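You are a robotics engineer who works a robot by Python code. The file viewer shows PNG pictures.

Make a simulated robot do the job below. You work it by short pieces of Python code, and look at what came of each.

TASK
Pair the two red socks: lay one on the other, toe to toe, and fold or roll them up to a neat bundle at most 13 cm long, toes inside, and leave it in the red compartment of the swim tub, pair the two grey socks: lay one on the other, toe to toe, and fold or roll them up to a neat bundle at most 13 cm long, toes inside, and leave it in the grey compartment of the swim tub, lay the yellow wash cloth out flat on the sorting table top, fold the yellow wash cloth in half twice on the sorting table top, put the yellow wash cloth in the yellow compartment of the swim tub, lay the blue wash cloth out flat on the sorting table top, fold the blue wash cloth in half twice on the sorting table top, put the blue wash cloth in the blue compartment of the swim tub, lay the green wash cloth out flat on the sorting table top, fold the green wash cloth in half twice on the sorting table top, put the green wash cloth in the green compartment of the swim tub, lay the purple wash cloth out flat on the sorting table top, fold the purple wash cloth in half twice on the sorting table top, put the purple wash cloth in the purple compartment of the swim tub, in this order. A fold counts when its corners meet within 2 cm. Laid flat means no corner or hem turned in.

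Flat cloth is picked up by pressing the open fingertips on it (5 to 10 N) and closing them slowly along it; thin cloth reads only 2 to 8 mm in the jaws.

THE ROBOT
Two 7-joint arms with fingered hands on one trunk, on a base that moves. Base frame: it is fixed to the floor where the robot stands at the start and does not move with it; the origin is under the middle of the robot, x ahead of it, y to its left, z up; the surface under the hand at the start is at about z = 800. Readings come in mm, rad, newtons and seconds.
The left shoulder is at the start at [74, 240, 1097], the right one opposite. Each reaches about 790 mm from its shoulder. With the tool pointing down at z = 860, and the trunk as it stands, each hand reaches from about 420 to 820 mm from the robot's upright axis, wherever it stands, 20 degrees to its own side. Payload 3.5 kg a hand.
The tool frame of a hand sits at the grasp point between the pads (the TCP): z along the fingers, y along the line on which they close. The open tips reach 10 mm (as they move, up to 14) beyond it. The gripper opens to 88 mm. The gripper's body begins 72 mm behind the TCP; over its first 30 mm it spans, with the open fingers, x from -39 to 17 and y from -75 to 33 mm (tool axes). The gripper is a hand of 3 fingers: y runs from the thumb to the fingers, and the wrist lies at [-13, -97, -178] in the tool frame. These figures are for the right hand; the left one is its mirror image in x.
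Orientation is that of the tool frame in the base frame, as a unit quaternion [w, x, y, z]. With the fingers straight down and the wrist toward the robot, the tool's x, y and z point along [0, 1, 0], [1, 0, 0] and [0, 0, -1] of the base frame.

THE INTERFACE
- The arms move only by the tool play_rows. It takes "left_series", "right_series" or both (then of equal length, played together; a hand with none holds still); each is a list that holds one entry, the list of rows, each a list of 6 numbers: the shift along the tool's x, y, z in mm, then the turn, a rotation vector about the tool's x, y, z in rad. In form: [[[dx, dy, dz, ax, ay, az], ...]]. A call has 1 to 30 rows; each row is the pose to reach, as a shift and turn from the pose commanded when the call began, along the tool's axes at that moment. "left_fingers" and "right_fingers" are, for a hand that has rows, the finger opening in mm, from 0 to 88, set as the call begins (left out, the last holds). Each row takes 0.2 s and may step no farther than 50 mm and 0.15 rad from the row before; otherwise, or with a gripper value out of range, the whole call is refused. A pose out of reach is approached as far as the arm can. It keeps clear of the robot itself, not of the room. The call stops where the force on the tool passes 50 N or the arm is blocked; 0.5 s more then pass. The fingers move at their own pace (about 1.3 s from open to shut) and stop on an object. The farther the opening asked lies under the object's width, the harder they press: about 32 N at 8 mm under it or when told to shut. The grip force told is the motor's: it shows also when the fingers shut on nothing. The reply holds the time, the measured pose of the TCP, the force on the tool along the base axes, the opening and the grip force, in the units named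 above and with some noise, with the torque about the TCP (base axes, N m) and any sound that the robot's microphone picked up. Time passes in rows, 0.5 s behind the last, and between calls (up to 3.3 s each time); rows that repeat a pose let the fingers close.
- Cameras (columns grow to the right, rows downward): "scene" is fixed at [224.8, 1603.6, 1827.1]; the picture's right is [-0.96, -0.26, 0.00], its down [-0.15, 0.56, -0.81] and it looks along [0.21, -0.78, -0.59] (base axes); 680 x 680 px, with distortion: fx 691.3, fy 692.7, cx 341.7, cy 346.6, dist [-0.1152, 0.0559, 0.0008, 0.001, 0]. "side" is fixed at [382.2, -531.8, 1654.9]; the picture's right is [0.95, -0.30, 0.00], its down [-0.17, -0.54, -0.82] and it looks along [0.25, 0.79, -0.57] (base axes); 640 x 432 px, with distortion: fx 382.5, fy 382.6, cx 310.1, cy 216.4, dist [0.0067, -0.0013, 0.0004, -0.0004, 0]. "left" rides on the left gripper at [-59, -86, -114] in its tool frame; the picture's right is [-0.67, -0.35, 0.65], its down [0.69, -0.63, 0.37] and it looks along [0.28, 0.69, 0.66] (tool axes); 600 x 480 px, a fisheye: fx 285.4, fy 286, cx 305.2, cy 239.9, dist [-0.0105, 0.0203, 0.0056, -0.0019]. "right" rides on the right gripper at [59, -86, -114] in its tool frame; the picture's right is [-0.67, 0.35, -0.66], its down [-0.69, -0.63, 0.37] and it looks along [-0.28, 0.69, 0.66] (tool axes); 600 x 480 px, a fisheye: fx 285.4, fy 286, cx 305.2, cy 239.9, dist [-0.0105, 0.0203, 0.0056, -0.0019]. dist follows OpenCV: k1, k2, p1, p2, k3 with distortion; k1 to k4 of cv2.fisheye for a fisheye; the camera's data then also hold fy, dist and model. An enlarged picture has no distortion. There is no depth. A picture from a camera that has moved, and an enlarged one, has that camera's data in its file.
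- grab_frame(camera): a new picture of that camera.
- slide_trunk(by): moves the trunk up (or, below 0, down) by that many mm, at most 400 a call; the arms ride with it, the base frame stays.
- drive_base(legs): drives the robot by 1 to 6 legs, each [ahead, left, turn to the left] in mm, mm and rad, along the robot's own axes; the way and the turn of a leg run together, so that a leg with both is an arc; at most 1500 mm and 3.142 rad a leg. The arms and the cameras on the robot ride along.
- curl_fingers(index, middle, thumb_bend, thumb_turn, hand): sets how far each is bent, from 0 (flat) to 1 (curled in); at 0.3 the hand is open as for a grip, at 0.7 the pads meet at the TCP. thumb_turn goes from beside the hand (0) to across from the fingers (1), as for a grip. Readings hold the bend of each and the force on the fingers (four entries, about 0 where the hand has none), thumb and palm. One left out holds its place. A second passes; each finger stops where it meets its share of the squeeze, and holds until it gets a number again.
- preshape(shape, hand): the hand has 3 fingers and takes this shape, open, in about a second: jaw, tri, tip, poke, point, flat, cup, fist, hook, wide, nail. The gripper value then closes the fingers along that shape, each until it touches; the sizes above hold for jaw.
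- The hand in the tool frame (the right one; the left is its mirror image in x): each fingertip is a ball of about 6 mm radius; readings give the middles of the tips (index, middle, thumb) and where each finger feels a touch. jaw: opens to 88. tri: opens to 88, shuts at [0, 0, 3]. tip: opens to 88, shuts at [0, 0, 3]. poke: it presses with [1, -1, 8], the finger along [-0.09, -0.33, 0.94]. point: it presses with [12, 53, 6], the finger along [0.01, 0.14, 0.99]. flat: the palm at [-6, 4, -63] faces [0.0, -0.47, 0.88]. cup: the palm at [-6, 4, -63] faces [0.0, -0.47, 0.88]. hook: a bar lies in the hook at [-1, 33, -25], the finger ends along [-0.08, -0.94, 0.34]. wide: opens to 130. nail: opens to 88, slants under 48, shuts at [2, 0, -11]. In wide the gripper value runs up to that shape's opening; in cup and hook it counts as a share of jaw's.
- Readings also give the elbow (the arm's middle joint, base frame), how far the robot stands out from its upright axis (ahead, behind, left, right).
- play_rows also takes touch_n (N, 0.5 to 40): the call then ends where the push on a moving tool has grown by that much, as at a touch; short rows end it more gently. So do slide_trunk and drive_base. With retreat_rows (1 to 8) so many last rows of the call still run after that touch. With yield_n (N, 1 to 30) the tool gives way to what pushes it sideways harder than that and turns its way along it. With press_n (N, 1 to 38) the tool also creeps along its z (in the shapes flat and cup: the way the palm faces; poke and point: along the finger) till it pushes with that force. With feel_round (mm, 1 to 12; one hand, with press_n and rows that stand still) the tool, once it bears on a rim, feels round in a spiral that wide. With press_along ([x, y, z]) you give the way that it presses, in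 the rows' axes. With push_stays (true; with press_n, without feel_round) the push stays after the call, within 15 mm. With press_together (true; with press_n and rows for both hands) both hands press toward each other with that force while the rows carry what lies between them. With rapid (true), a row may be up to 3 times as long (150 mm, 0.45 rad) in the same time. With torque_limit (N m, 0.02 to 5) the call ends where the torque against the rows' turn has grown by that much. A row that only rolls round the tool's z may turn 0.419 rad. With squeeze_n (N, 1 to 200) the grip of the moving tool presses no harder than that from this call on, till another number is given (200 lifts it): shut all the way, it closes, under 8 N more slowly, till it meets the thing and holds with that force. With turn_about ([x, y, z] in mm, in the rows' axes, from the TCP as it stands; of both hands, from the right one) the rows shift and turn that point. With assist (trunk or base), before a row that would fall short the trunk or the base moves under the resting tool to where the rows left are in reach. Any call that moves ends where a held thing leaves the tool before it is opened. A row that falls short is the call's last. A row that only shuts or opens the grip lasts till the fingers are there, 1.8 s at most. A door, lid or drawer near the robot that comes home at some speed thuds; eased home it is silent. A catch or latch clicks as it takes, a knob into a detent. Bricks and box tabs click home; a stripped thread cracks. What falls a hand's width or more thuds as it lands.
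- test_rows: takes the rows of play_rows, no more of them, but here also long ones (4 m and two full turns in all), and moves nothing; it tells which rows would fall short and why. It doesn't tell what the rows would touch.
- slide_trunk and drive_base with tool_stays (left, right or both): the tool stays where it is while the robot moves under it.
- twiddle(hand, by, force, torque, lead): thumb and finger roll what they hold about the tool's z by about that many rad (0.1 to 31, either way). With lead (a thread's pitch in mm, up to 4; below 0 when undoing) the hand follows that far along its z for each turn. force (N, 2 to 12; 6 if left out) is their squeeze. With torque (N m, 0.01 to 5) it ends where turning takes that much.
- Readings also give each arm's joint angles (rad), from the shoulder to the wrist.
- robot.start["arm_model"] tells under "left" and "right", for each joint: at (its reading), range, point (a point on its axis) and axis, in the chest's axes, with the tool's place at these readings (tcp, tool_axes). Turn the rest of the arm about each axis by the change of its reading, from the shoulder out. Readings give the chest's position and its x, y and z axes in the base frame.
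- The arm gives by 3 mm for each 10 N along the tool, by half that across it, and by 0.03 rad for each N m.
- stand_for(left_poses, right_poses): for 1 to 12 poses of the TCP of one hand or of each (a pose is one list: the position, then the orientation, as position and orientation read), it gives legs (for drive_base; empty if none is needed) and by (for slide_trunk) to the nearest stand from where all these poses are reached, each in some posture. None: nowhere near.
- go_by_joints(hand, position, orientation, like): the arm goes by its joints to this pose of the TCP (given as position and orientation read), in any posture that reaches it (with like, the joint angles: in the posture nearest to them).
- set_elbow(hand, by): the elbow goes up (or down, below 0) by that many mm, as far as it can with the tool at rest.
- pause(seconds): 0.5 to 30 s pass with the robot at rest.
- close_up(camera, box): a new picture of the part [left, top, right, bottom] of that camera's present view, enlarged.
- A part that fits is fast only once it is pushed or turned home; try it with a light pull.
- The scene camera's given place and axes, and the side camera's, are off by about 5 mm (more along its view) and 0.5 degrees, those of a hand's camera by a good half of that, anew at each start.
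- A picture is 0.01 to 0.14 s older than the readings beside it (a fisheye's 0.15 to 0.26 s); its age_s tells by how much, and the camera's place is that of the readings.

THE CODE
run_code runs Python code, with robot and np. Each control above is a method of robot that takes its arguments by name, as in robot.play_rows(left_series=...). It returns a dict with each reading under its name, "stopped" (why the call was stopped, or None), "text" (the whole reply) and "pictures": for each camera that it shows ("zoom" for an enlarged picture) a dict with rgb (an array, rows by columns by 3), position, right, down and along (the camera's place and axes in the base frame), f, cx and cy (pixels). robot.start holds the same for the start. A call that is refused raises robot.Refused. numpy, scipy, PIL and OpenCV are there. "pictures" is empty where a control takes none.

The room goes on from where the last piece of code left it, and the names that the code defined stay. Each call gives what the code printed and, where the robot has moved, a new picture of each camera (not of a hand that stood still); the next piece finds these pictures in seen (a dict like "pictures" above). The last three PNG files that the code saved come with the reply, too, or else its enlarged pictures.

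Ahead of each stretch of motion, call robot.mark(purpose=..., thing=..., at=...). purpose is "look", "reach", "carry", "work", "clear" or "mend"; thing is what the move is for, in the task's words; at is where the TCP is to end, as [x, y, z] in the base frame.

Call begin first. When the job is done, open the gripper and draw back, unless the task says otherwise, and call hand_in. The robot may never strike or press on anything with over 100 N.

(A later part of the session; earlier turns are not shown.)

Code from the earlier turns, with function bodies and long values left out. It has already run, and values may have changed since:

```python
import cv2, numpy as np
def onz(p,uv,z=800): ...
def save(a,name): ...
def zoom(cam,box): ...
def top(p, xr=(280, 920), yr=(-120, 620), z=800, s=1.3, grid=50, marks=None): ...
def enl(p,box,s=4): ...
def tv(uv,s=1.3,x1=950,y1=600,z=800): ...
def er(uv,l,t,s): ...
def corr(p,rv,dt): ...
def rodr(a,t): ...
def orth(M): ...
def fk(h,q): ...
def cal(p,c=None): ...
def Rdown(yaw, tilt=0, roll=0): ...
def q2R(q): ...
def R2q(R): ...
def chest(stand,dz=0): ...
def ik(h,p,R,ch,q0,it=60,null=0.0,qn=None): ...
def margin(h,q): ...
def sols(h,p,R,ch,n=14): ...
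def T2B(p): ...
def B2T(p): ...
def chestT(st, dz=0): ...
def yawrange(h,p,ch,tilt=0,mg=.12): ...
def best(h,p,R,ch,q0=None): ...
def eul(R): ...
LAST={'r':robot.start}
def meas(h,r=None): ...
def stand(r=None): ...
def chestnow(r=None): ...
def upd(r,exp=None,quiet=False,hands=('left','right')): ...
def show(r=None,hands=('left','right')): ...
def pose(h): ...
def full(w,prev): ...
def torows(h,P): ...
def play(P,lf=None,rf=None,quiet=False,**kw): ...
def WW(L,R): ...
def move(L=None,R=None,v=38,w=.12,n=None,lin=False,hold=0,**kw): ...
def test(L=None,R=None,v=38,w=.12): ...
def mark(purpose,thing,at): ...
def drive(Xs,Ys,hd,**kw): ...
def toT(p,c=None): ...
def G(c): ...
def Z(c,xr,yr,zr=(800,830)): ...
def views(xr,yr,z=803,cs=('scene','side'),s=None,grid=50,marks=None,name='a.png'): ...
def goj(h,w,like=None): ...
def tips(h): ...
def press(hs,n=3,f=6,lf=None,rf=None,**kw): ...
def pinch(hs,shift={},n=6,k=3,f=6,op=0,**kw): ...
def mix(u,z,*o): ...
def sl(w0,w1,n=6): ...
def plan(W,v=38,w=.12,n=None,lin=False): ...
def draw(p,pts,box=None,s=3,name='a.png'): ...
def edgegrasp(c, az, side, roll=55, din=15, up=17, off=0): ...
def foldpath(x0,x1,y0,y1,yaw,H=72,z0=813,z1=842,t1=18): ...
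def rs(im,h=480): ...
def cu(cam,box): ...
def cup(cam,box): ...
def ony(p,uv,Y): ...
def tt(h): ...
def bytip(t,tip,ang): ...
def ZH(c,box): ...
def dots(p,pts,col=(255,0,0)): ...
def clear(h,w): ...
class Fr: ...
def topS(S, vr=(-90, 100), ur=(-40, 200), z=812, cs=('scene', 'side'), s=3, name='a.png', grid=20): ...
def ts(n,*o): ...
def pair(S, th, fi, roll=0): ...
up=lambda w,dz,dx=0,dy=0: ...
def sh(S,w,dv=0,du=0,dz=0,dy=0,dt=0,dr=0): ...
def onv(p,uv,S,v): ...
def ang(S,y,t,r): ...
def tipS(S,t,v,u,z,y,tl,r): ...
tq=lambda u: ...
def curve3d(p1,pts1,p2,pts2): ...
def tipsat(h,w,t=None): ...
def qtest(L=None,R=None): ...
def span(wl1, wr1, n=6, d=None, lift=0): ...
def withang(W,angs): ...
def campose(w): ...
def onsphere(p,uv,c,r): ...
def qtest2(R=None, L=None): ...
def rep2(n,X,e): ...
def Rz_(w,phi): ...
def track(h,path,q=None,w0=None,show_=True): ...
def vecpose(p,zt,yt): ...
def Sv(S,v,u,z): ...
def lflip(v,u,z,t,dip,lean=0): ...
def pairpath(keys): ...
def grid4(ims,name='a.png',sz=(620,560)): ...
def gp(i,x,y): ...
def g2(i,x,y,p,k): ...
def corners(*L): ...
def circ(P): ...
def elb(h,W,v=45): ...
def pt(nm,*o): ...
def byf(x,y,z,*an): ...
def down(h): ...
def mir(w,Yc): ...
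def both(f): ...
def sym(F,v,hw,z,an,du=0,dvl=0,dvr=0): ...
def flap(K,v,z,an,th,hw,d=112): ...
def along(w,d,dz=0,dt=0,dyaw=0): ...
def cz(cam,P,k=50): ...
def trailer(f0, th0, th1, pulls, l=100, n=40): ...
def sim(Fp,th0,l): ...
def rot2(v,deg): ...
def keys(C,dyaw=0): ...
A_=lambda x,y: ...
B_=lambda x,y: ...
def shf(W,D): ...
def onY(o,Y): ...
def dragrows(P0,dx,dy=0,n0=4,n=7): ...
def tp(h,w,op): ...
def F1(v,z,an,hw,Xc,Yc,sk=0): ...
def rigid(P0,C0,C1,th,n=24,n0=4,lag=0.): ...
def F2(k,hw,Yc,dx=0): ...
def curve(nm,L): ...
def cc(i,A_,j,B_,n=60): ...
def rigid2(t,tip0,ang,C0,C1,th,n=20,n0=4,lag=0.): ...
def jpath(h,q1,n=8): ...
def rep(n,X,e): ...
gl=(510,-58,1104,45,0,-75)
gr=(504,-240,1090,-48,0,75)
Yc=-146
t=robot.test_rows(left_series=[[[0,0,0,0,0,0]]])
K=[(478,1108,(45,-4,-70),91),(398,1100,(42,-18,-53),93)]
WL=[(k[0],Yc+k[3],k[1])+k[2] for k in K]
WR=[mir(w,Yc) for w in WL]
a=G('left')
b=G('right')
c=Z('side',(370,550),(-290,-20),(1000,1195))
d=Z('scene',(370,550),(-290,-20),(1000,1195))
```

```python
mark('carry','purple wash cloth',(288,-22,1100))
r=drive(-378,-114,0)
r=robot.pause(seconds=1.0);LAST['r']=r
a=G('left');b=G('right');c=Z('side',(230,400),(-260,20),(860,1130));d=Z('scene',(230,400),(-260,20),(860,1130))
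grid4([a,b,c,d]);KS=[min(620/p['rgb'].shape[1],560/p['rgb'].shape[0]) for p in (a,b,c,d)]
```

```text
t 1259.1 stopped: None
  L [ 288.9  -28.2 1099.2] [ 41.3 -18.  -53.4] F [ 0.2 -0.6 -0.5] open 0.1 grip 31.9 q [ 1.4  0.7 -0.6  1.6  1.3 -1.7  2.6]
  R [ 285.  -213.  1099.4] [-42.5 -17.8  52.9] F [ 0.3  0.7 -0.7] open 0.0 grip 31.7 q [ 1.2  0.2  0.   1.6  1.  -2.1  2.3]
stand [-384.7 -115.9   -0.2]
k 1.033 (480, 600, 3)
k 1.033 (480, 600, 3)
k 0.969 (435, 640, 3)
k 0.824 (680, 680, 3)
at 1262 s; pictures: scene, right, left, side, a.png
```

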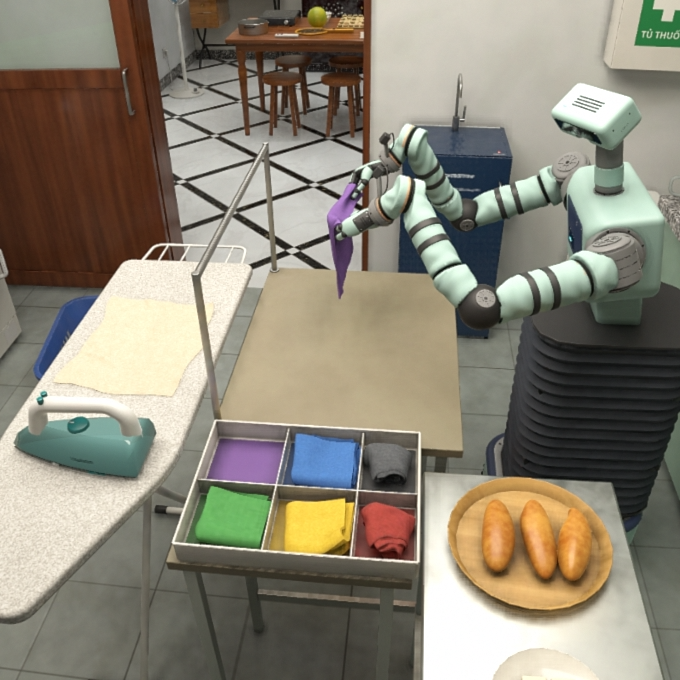

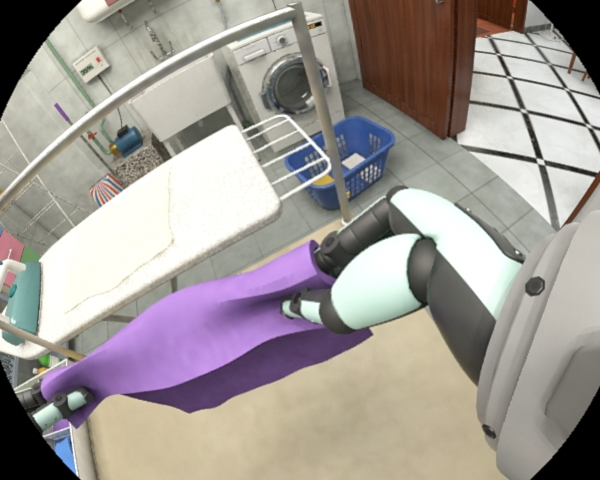

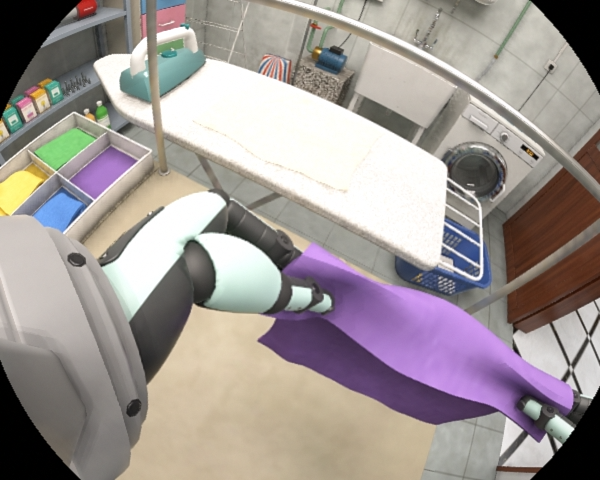

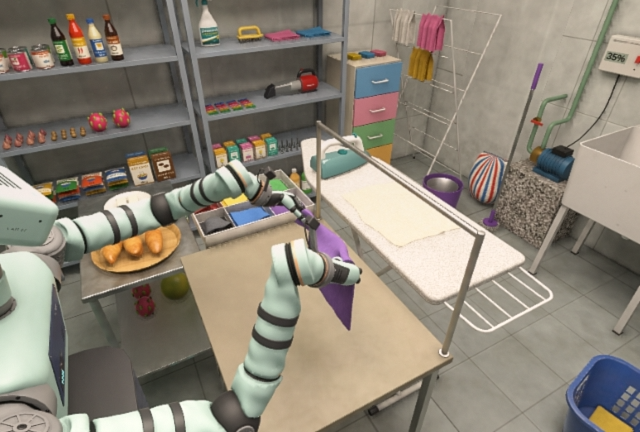

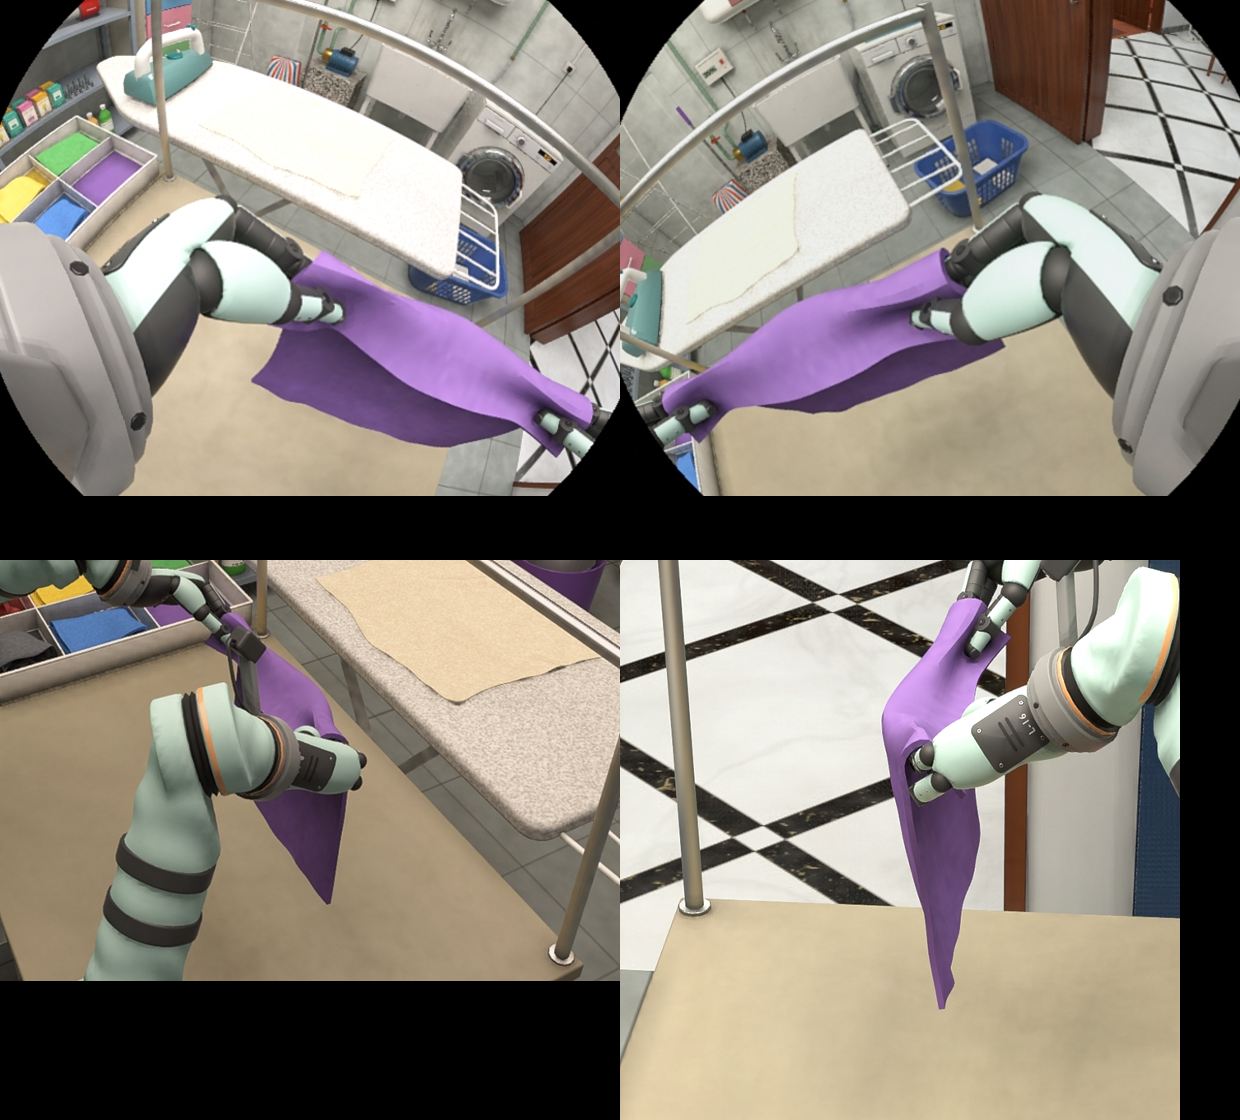

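```python
a=G('left');b=G('right');c=Z('side',(230,400),(-260,20),(860,1130));d=Z('scene',(230,400),(-260,20),(860,1130))
grid4([a,b,c,d]);KS=[min(620/p['rgb'].shape[1],560/p['rgb'].shape[0]) for p in (a,b,c,d)]
```

```text
k 1.033 (480, 600, 3)
k 1.033 (480, 600, 3)
k 0.969 (435, 640, 3)
k 0.824 (680, 680, 3)
at 1268 s; pictures: a.png
```

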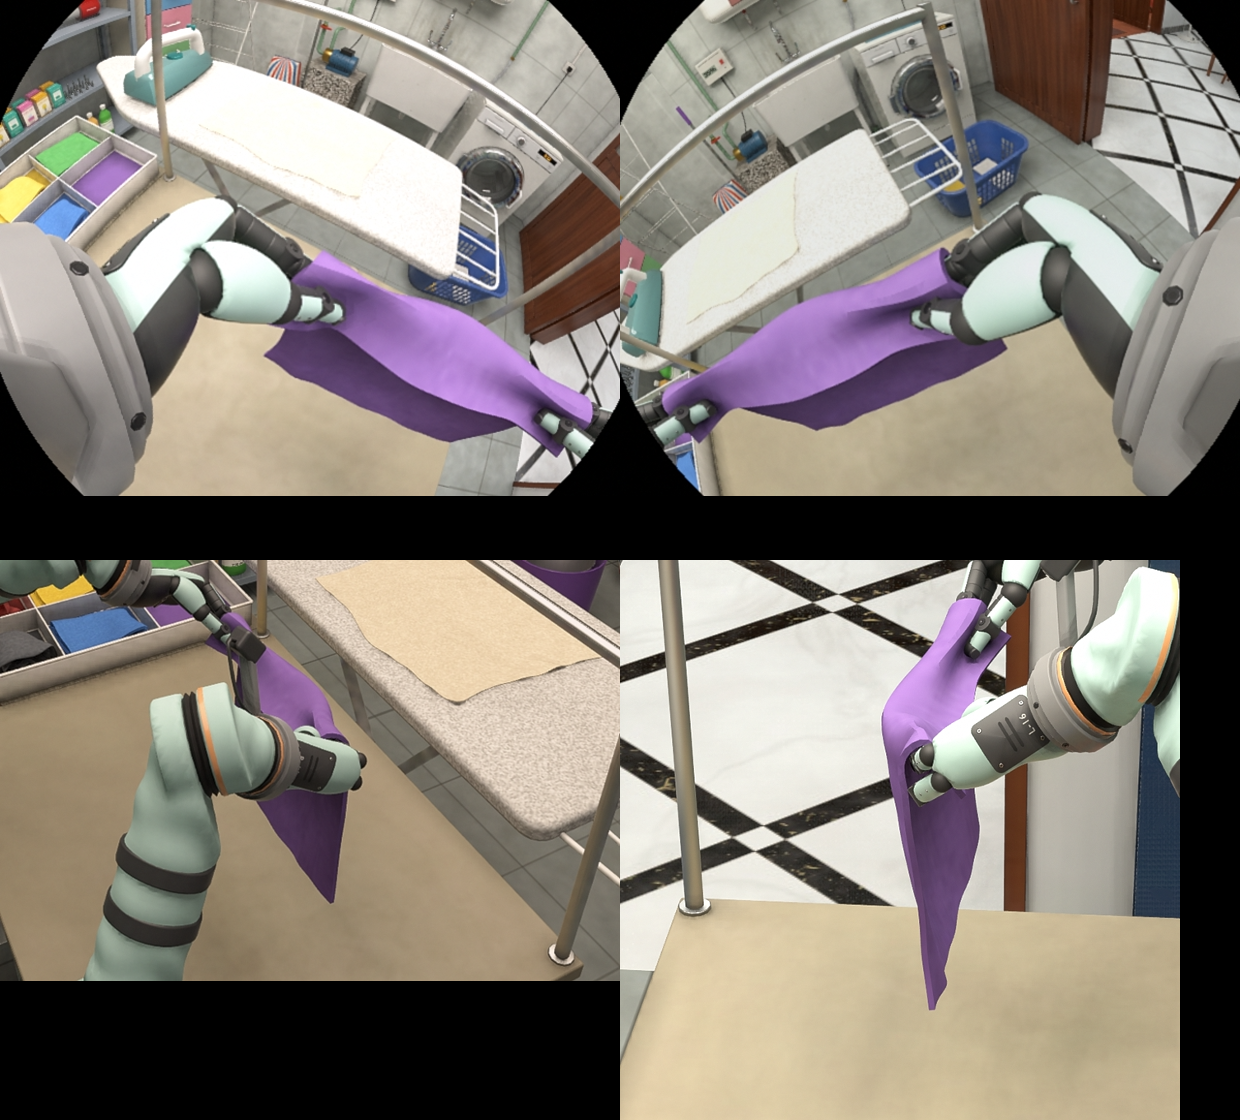

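```python
pt('BL',gp(0,264,356),gp(3,932,1009),gp(1,817,429));pt('BR',gp(1,1006,349),gp(2,332,902),gp(0,452,442))
pt('TL',gp(1,699,442),gp(0,272,324));pt('TR',gp(0,558,456),gp(3,1010,636))
```

```text
BL [290.  -9. 920.] [1.4, 1.5, 1.9]
BR [ 279. -253.  935.] [1.8, 0.5, 1.6]
TL [ 268.   -6. 1088.] [1.7, 1.7]
TR [ 256. -231. 1099.] [0.0, 0.0]
at 1268 s; pictures: none, as the robot has not moved
```

```python
Yc=-118;hw=94
K=[(294,1040,45,-24,-46),(288,997,47,-27,-40),(268,980,47,-27,-40),(225,972,47.5,-27.5,-39),(180,962,48,-28,-38)]
WL=[(k[0],Yc+hw,k[1])+k[2:] for k in K];WR=[up(mir(w,Yc),-11,3) for w in WL]
print(qtest2(L=WL,R=WR))
mark('work','purple wash cloth',WL[-1])
r=move(L=WL,R=WR,v=16)
a=G('left');b=G('right');c=Z('side',(150,320),(-260,20),(800,980));d=Z('scene',(150,320),(-260,20),(800,980))
grid4([a,b,c,d]);KS=[min(620/p['rgb'].shape[1],560/p['rgb'].shape[0]) for p in (a,b,c,d)]
```

```text
every row is in reach
t 1274.2 stopped: None
  L [178.2 -21.1 960.4] [ 47.6 -28.  -38.1] F [ 0.6 -1.  -0.9] open 0.1 grip 31.5 q [ 1.1  0.8 -0.7  2.   1.5 -1.9  2.9]
  R [ 180.6 -213.5  948.5] [-48.  -28.1  38.2] F [-0.7  1.4  0.5] open 0.0 grip 32.4 q [ 0.9  0.2 -0.1  1.9  1.3 -2.5  2.7]
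  > left joints allow a turn about the tool's z of: [1.571, 0.0] | right joints allow a turn about the tool's z of: [0.175, -5.934]
k 1.033 (480, 600, 3)
k 1.033 (480, 600, 3)
k 0.969 (435, 640, 3)
k 0.824 (680, 680, 3)
at 1276 s; pictures: scene, right, left, side, a.png
```

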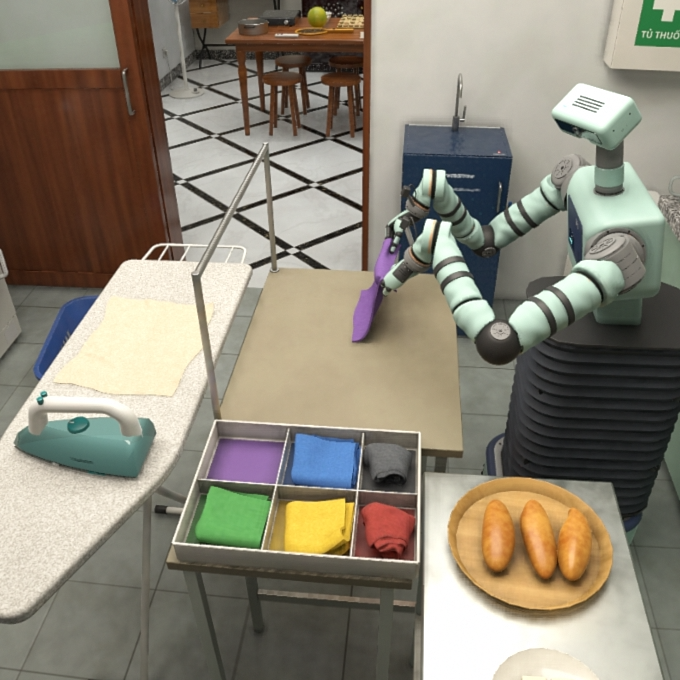

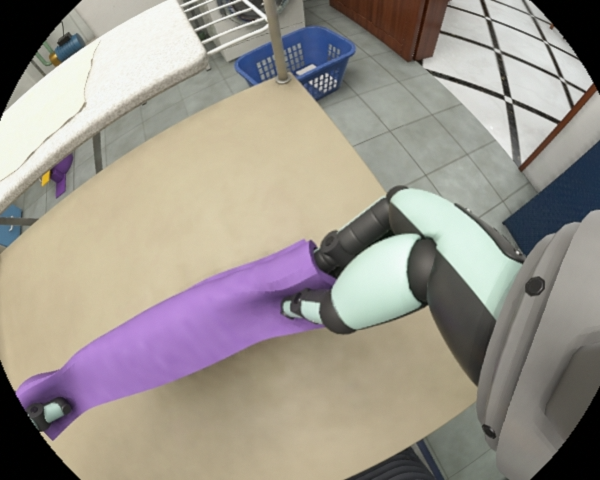

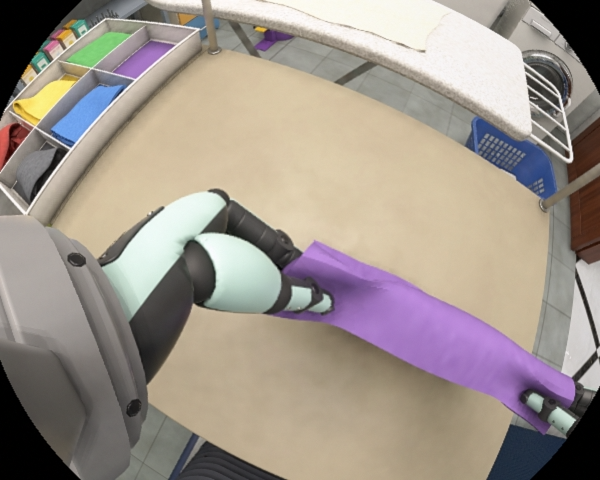

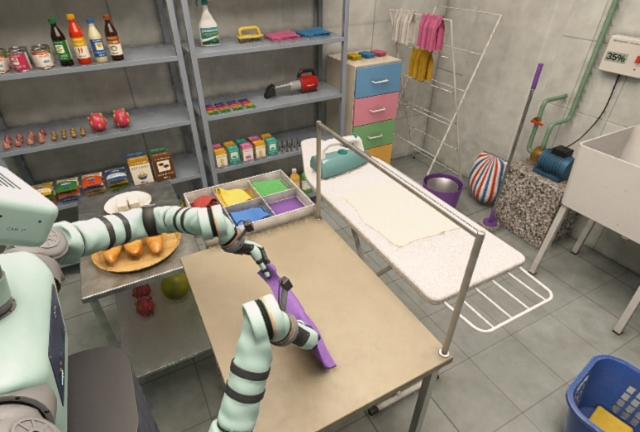

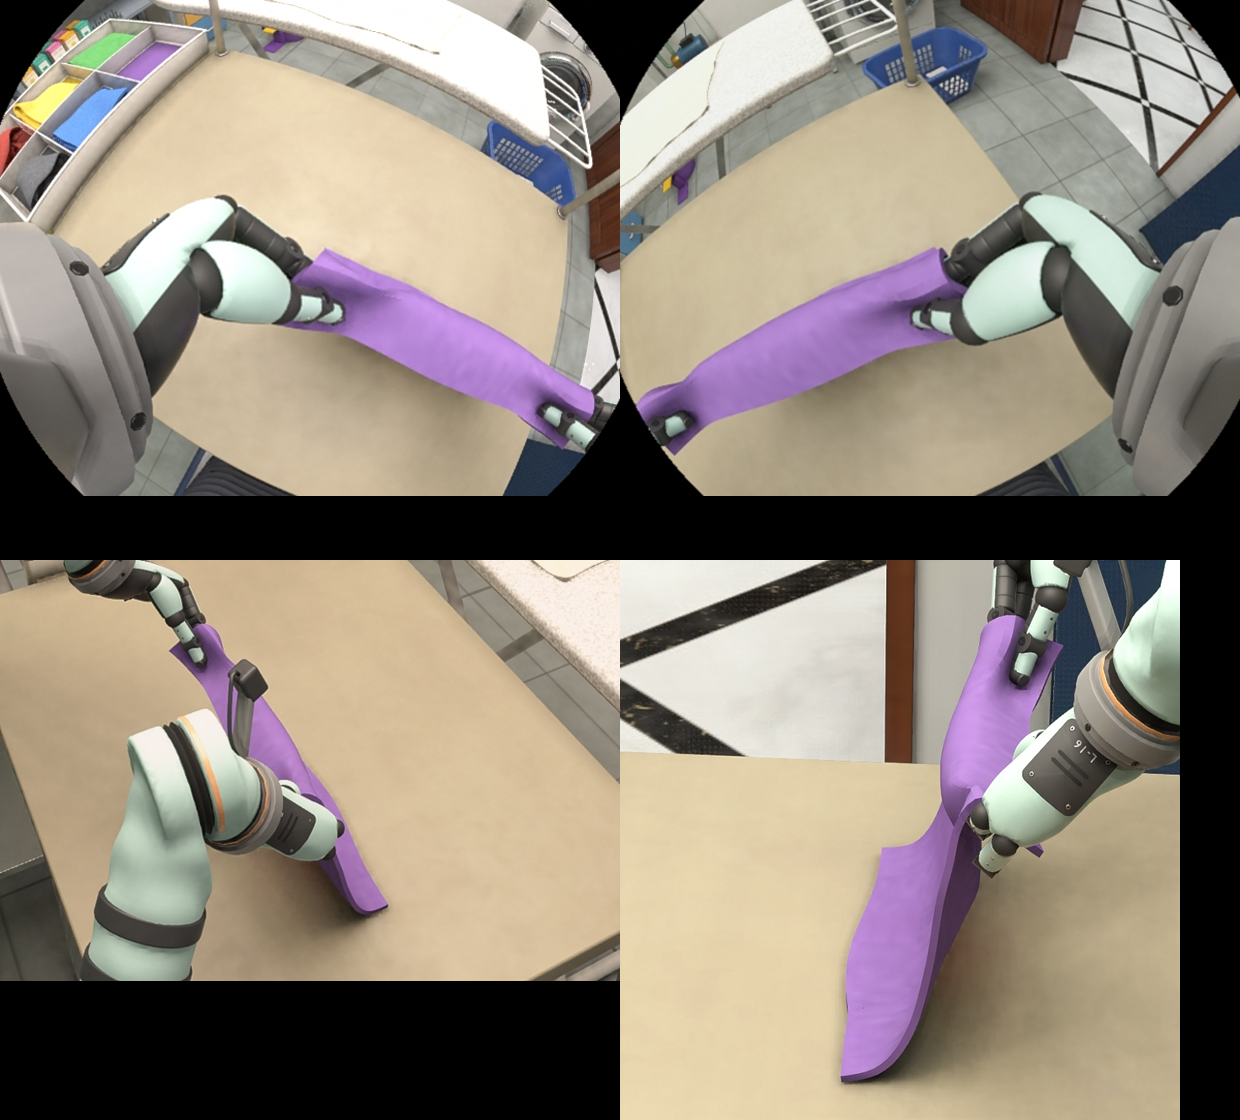

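```python
print(onz(*gp(3,841,1077),804).round(),onz(*gp(3,883,848),804).round(),onz(*gp(2,387,906),804).round())
K=[(146,924,55,-35,-22),(104,879,59,-38,-12),(62,846,62,-41,-4),(38,828,64,-42,0)]
DZ=[-9,-6,-2,0];DX=[5,8,10,11]
WL=[(k[0],Yc+hw,k[1])+k[2:] for k in K];WR=[up(mir(w,Yc),dz,dx) for w,dz,dx in zip(WL,DZ,DX)]
print(qtest2(L=WL,R=WR));elb('left',WL);elb('right',WR);
```

```text
[263.   4. 804.] [ 258. -242.  804.] [ 257. -244.  804.]
every row is in reach
left elbow lowest [ -50.  292. 1078.    0.] end [ -37.  280. 1125.    0.] maxerr 0.0 q [ 1.5  1.  -1.6  2.   1.9 -1.4  2.8]
right elbow lowest [ -60. -496.  997.    0.] end [ -38. -512. 1123.    0.] maxerr 0.0 q [ 1.5  1.  -1.6  1.9  1.9 -1.4  2.8]
at 1281 s; pictures: scene, side
```

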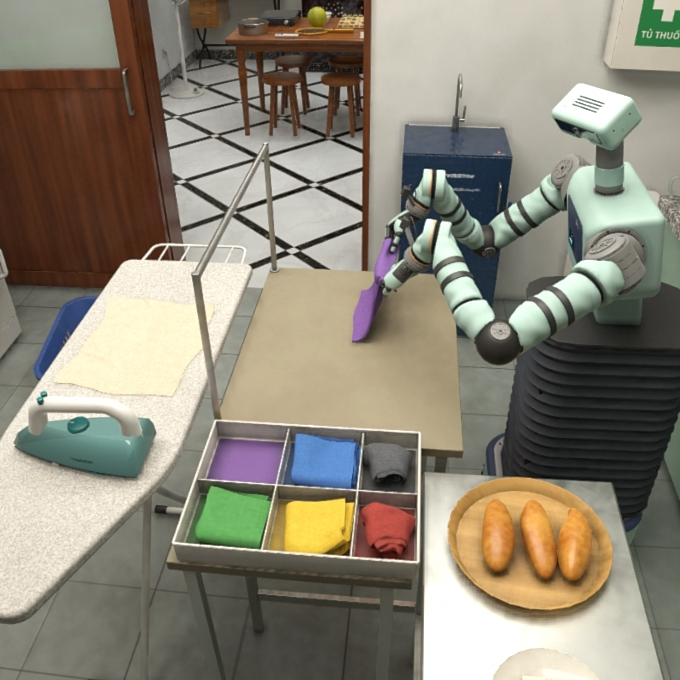

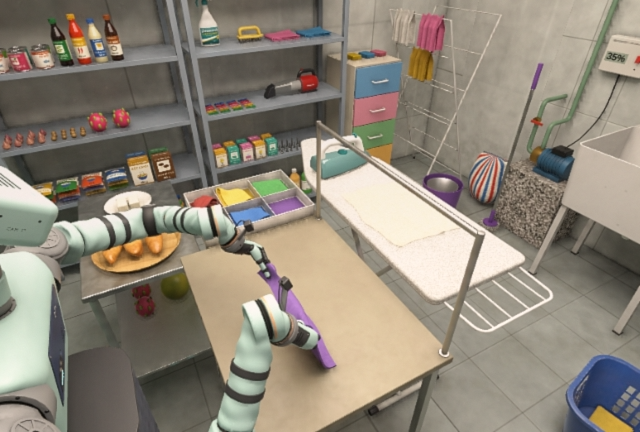

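```python
WL[-1]=up(WL[-1],0,2);WR[-1]=up(WR[-1],0,1)
mark('work','purple wash cloth',WL[-1])
r=move(L=WL,R=WR,v=18)
a=G('left');b=G('right');c=Z('side',(0,280),(-260,20),(800,850));d=Z('scene',(0,280),(-260,20),(800,850))
grid4([a,b,c,d]);KS=[min(620/p['rgb'].shape[1],560/p['rgb'].shape[0]) for p in (a,b,c,d)];print(tips('left'),tips('right'))
```

```text
t 1285.0 stopped: None
  L [ 41.2 -23.9 829.9] [ 63.6 -42.   -0.2] F [-0.2  0.  -0.1] open 0.1 grip 31.9 q [ 1.1  0.8 -1.   2.   1.9 -2.   3. ]
  R [  50.7 -212.1  831.5] [-63.9 -41.8   0.1] F [-0.3 -0.5  0.5] open 0.0 grip 32.4 q [ 1.   0.8 -0.9  1.9  1.9 -2.1  3. ]
  > left joints allow a turn about the tool's z of: [3.491, 0.0] | right joints allow a turn about the tool's z of: [0.0, -3.316]
k 1.033 (480, 600, 3)
k 1.033 (480, 600, 3)
k 0.969 (435, 640, 3)
k 0.824 (680, 680, 3)
[[ 46.9 -25.8 821.9]
 [ 33.4 -20.3 825. ]
 [ 38.  -29.7 830.2]] [[  55.2 -207.6  829.3]
 [  40.6 -214.8  828.9]
 [  47.4 -206.6  835. ]]
at 1285 s; pictures: scene, right, left, side, a.png
```

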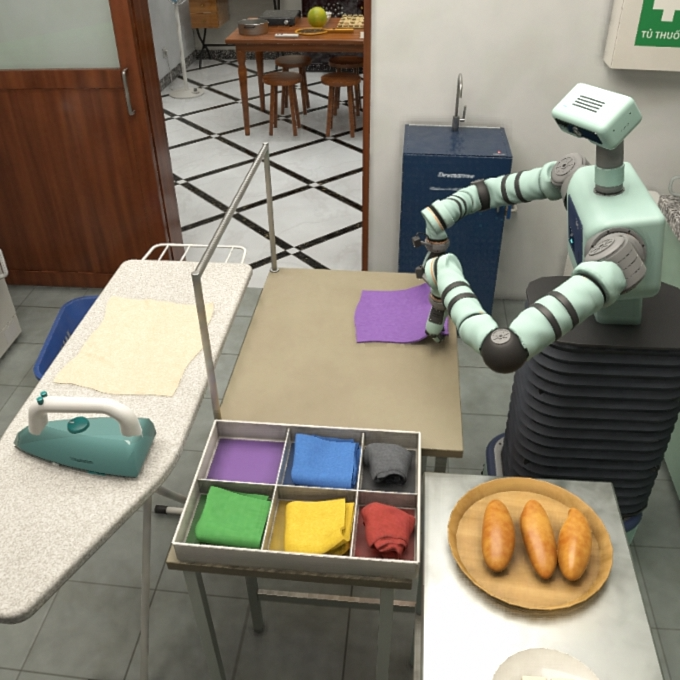

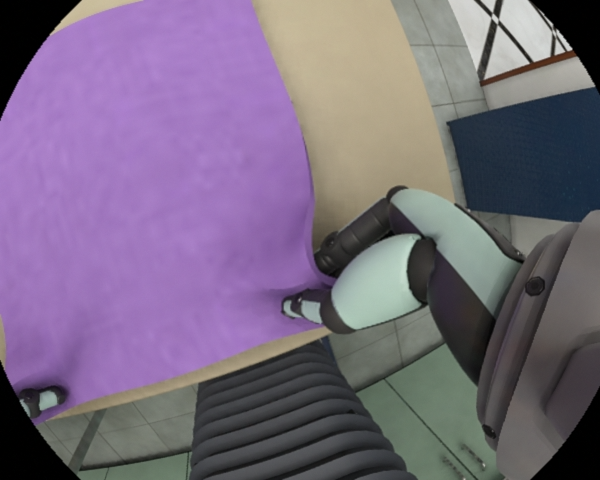

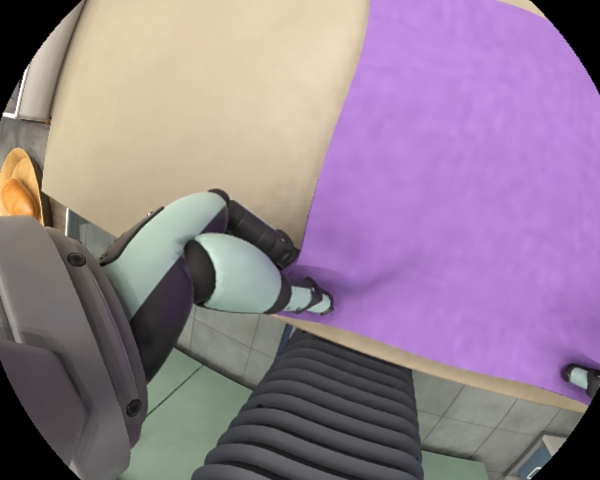

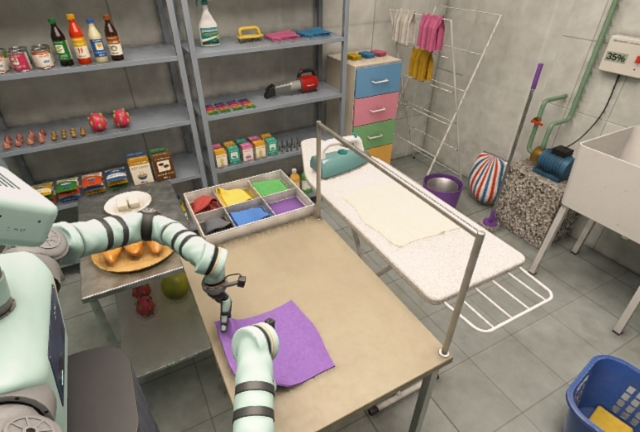

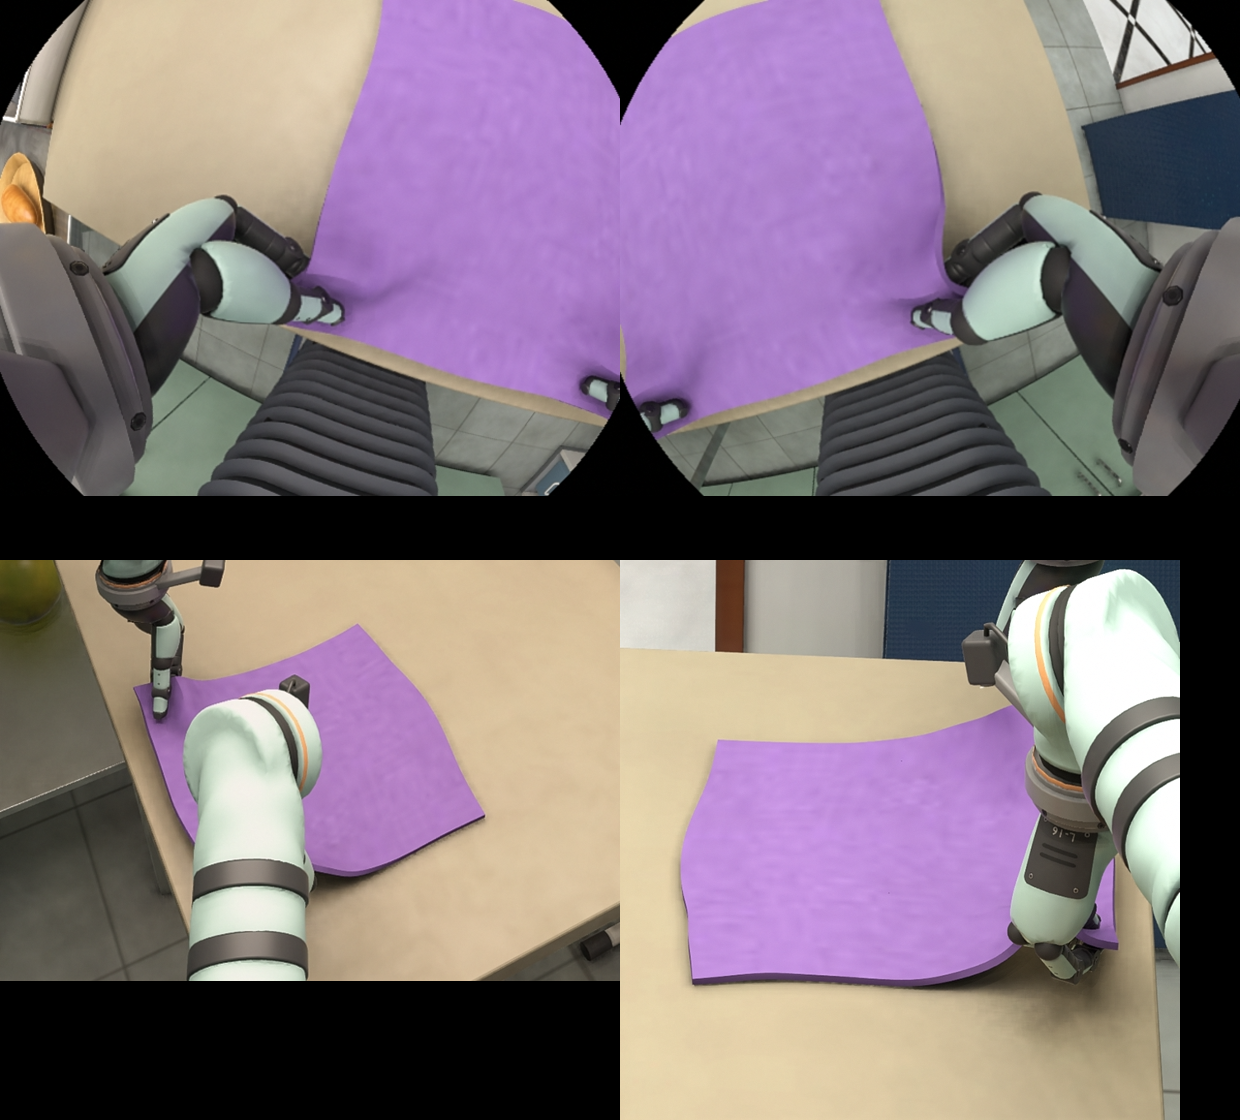

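```python
pl=tuple(pose('left'));pr=tuple(pose('right'))
hl=(38,4,862,-50,-4,0);hr=mir(hl,-119)
WL=[up(pl,0,2,22),up(pl,2,5,56),(50,44,852,48,-34,0),(48,34,874,0,-18,0),hl]
WR=[up(pr,0,2,-22),up(pr,2,5,-58),(56,-282,852,-48,-34,0),(50,-272,874,0,-18,0),hr]
print(qtest2(L=WL,R=WR));elb('left',WL);elb('right',WR);print(tp('left',hl,36))
mark('clear','purple wash cloth',hl)
r=move(L=[pl],R=[pr],lf=22,rf=22,n=2,hold=1,quiet=True)
r=move(L=WL[:2],R=WR[:2],v=16)
a=G('left');b=G('right');c=Z('side',(0,280),(-260,20),(800,850));d=Z('scene',(0,280),(-260,20),(800,850))
grid4([a,b,c,d]);KS=[min(620/p['rgb'].shape[1],560/p['rgb'].shape[0]) for p in (a,b,c,d)]
```

```text
every row is in reach
left elbow lowest [-108.  345. 1046.    0.] end [-108.  345. 1046.    0.] maxerr 0.0 q [ 1.   1.1 -1.   2.3  1.4 -1.3  0.8]
right elbow lowest [-113. -581. 1046.    0.] end [-113. -581. 1046.    0.] maxerr 0.0 q [ 1.   1.1 -1.   2.3  1.4 -1.3  0.8]
[[ 49.7 -17.7 856.8]
 [ 60.4  -8.8 856.8]
 [ 22.2  22.9 860.7]]
t 1288.1 stopped: None
  L [ 45.5  32.7 832.9] [ 63.8 -42.    0. ] F [ 0.6 -0.3  0.9] open 21.9 grip 0.0 q [ 1.   1.  -0.9  2.   1.9 -1.9  2.9]
  R [  57.9 -271.9  836.1] [-64.  -41.9   0.2] F [ 0.1 -1.2 -0.1] open 23.5 grip 0.1 q [ 0.9  0.9 -0.8  2.   2.  -2.1  2.9]
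  > left joints allow a turn about the tool's z of: [3.142, -0.873] | right joints allow a turn about the tool's z of: [0.873, -3.142]
k 1.033 (480, 600, 3)
k 1.033 (480, 600, 3)
k 0.969 (435, 640, 3)
k 0.824 (680, 680, 3)
at 1288 s; pictures: scene, right, left, side, a.png
```

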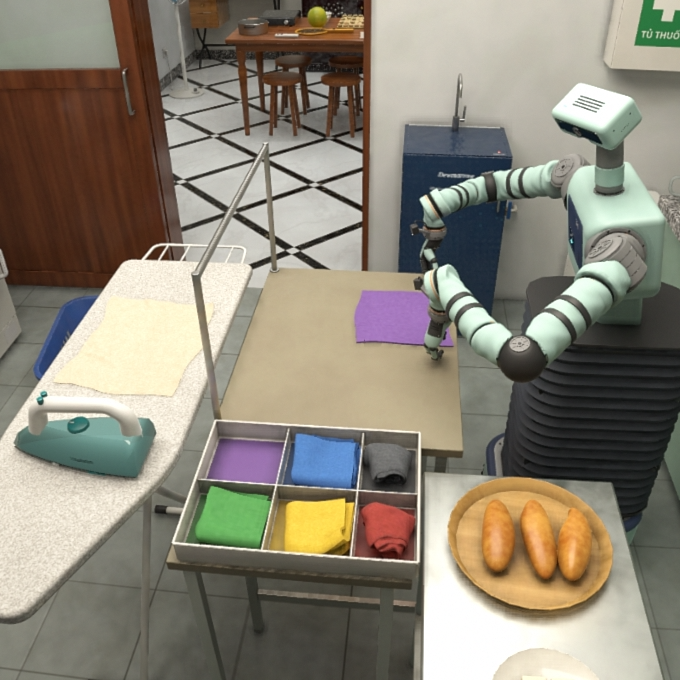

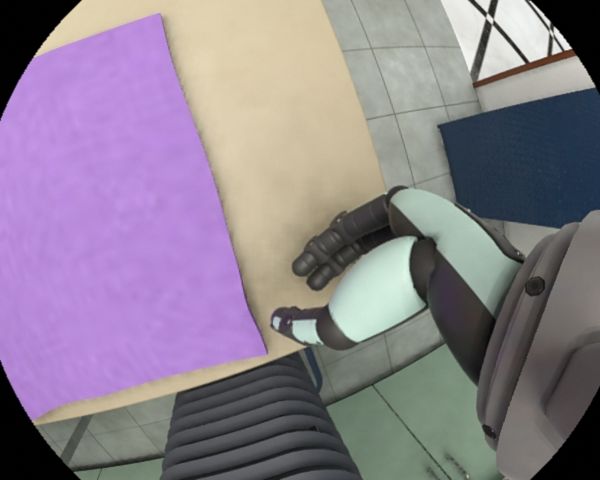

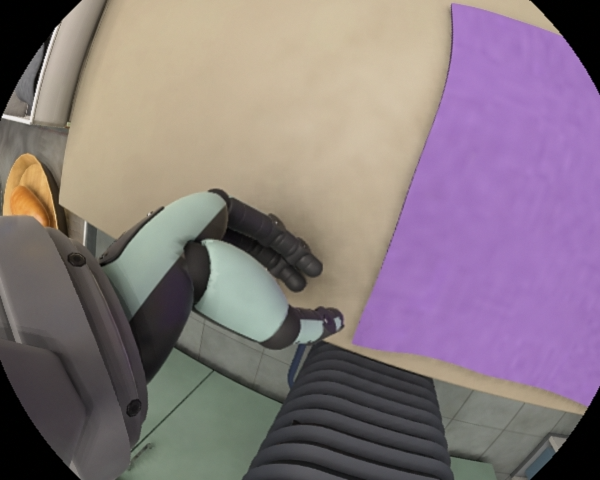

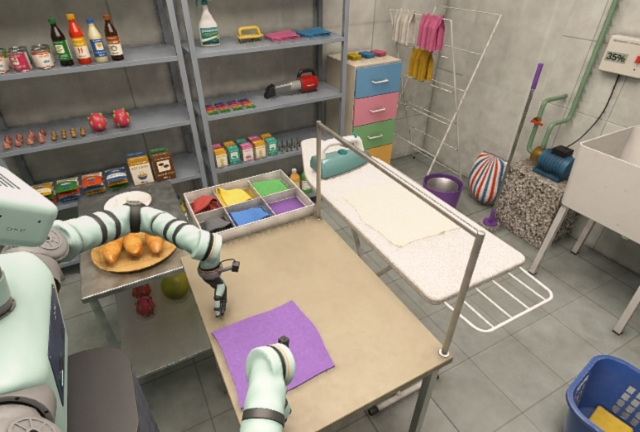

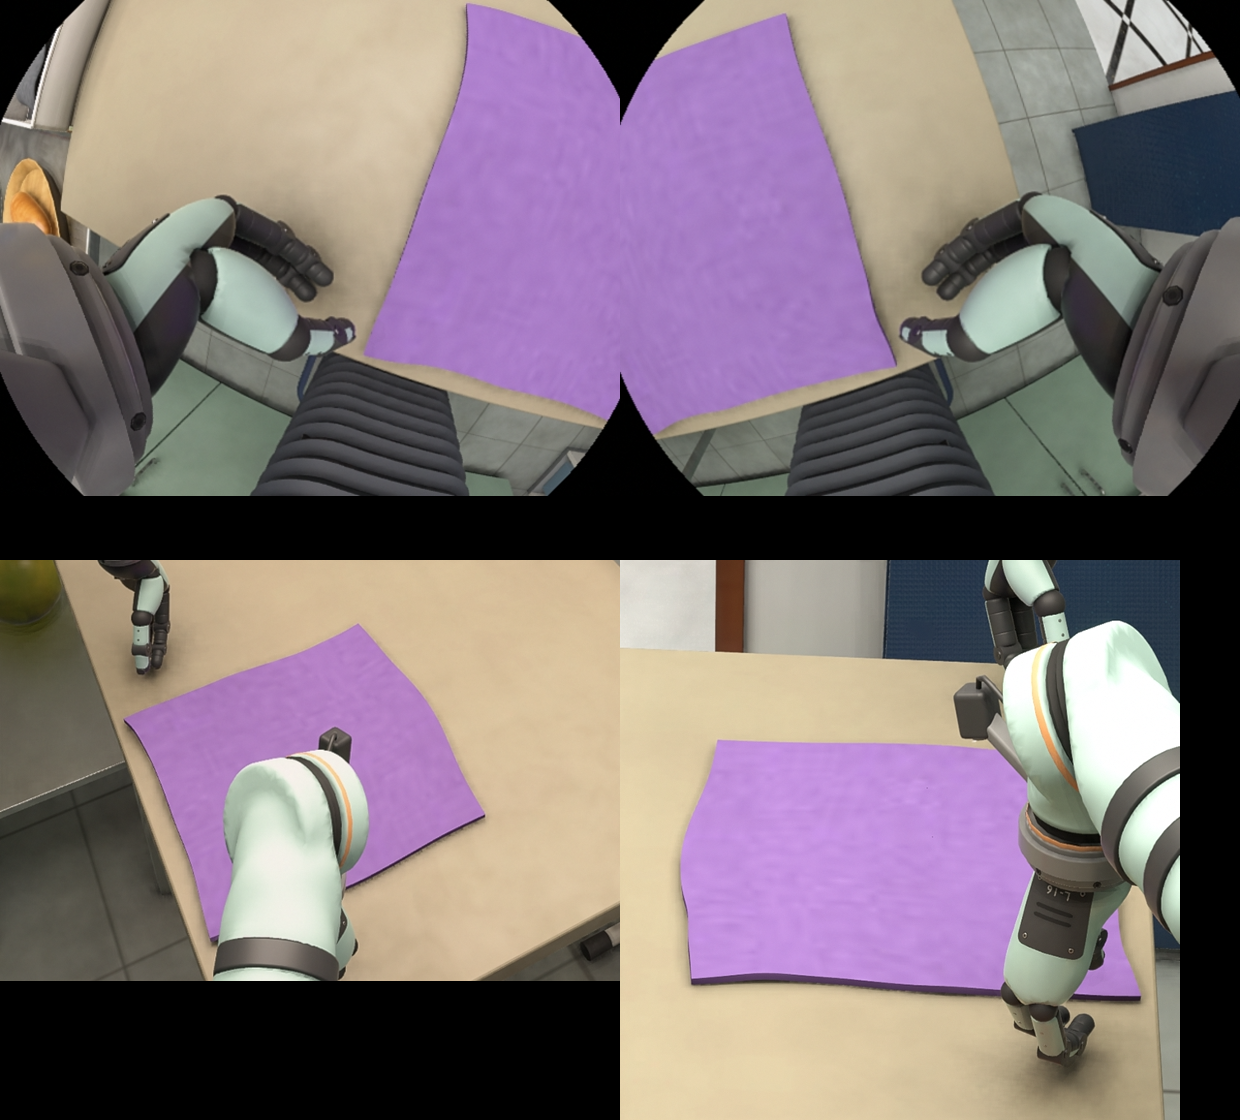

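```python
z=805
print('NL',onz(*gp(0,364,354),z).round(),onz(*gp(2,124,718),z).round(),onz(*gp(3,1141,996),z).round())
print('NR',onz(*gp(1,893,364),z).round(),onz(*gp(2,211,938),z).round())
print('FL',onz(*gp(0,469,4),z).round(),onz(*gp(2,358,625),z).round(),onz(*gp(3,692,979),z).round())
print('FR',onz(*gp(1,785,15),z).round(),onz(*gp(2,484,815),z).round(),onz(*gp(3,717,740),z).round())
save(np.concatenate([top(p,(-20,300),(-270,30),805,2,50,None) for p in (c,d)],1),'a.png')
```

```text
NL [ 12.   1. 805.] [  9.  -1. 805.] [  8.  -1. 805.]
NR [  12. -239.  805.] [  13. -237.  805.]
FL [252.   5. 805.] [250.   1. 805.] [251.   7. 805.]
FR [ 253. -244.  805.] [ 254. -244.  805.] [ 256. -240.  805.]
at 1288 s; pictures: a.png
```

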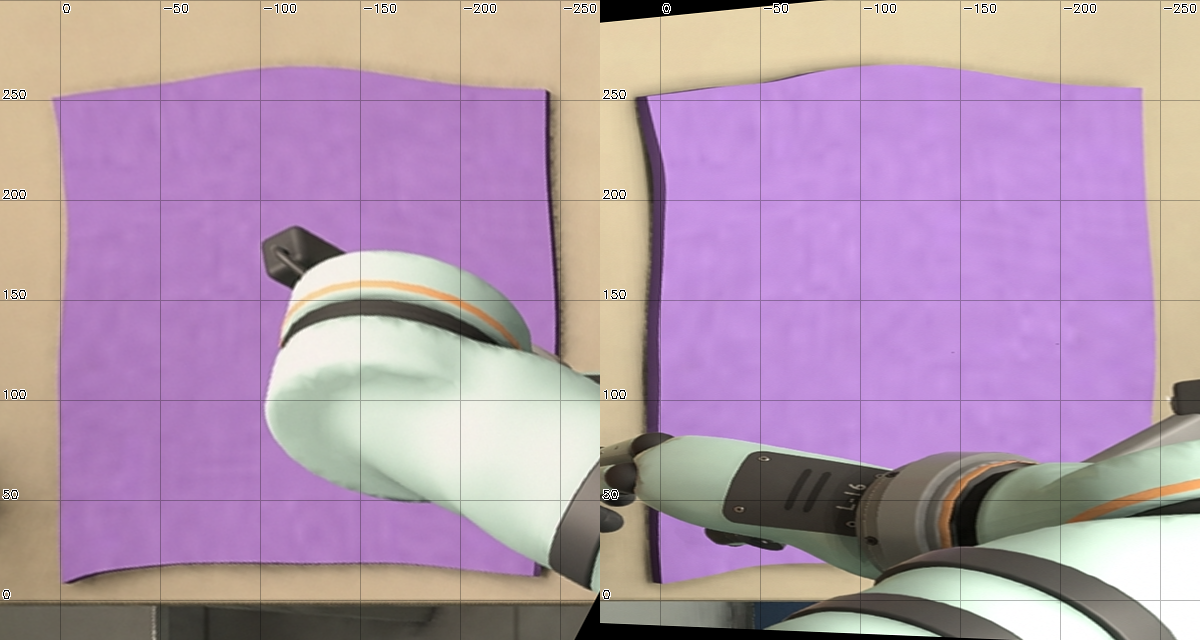

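```python
Yc=-119
ql=(35,-6.7,818,-50,-4,0);qr=up(mir(ql,Yc),0,2)
WL=[(50,44,852,44,-34,0),(46,30,862,-5,-16,0),(37,0,842,-45,-5,0),ql];WR=[(56,-282,854,-44,-34,0),(49,-268,862,5,-16,0),(39,-238,842,45,-5,0),qr]
print(qtest2(L=WL,R=WR))
mark('reach','purple wash cloth',ql)
r=move(L=WL,R=WR,lf=36,rf=36,v=30,w=.135,hold=2)
print(tips('left'),tips('right'))
a=cz('left',(45,-20,805),70);b=cz('right',(45,-218,805),70);grid4([a,b])
```

```text
every row is in reach
t 1292.2 stopped: None
  L [ 33.7  -7.8 818.4] [-50.2  -4.    0.2] F [ 0.3 -0.1  0.9] open 34.7 grip 0.0 q [ 0.7  0.8 -0.7  2.2  1.3 -1.6  0.7]
  R [  36.8 -230.5  817.9] [50.  -4.1 -0.4] F [ 0.6 -0.2  0.6] open 35.5 grip 0.0 q [ 0.5  0.6 -0.5  2.2  1.3 -1.8  0.6]
  > left joints allow a turn about the tool's z of: [4.887, -1.571] | right joints allow a turn about the tool's z of: [1.571, -4.712]
[[ 45.  -29.1 812.9]
 [ 56.3 -20.1 814.3]
 [ 17.9  11.7 817.1]] [[  48.3 -209.2  813.2]
 [  59.9 -217.6  813.6]
 [  20.5 -249.5  816.5]]
k 0.933 (600, 600, 3)
k 0.933 (600, 600, 3)
at 1292 s; pictures: scene, right, left, side, a.png
```

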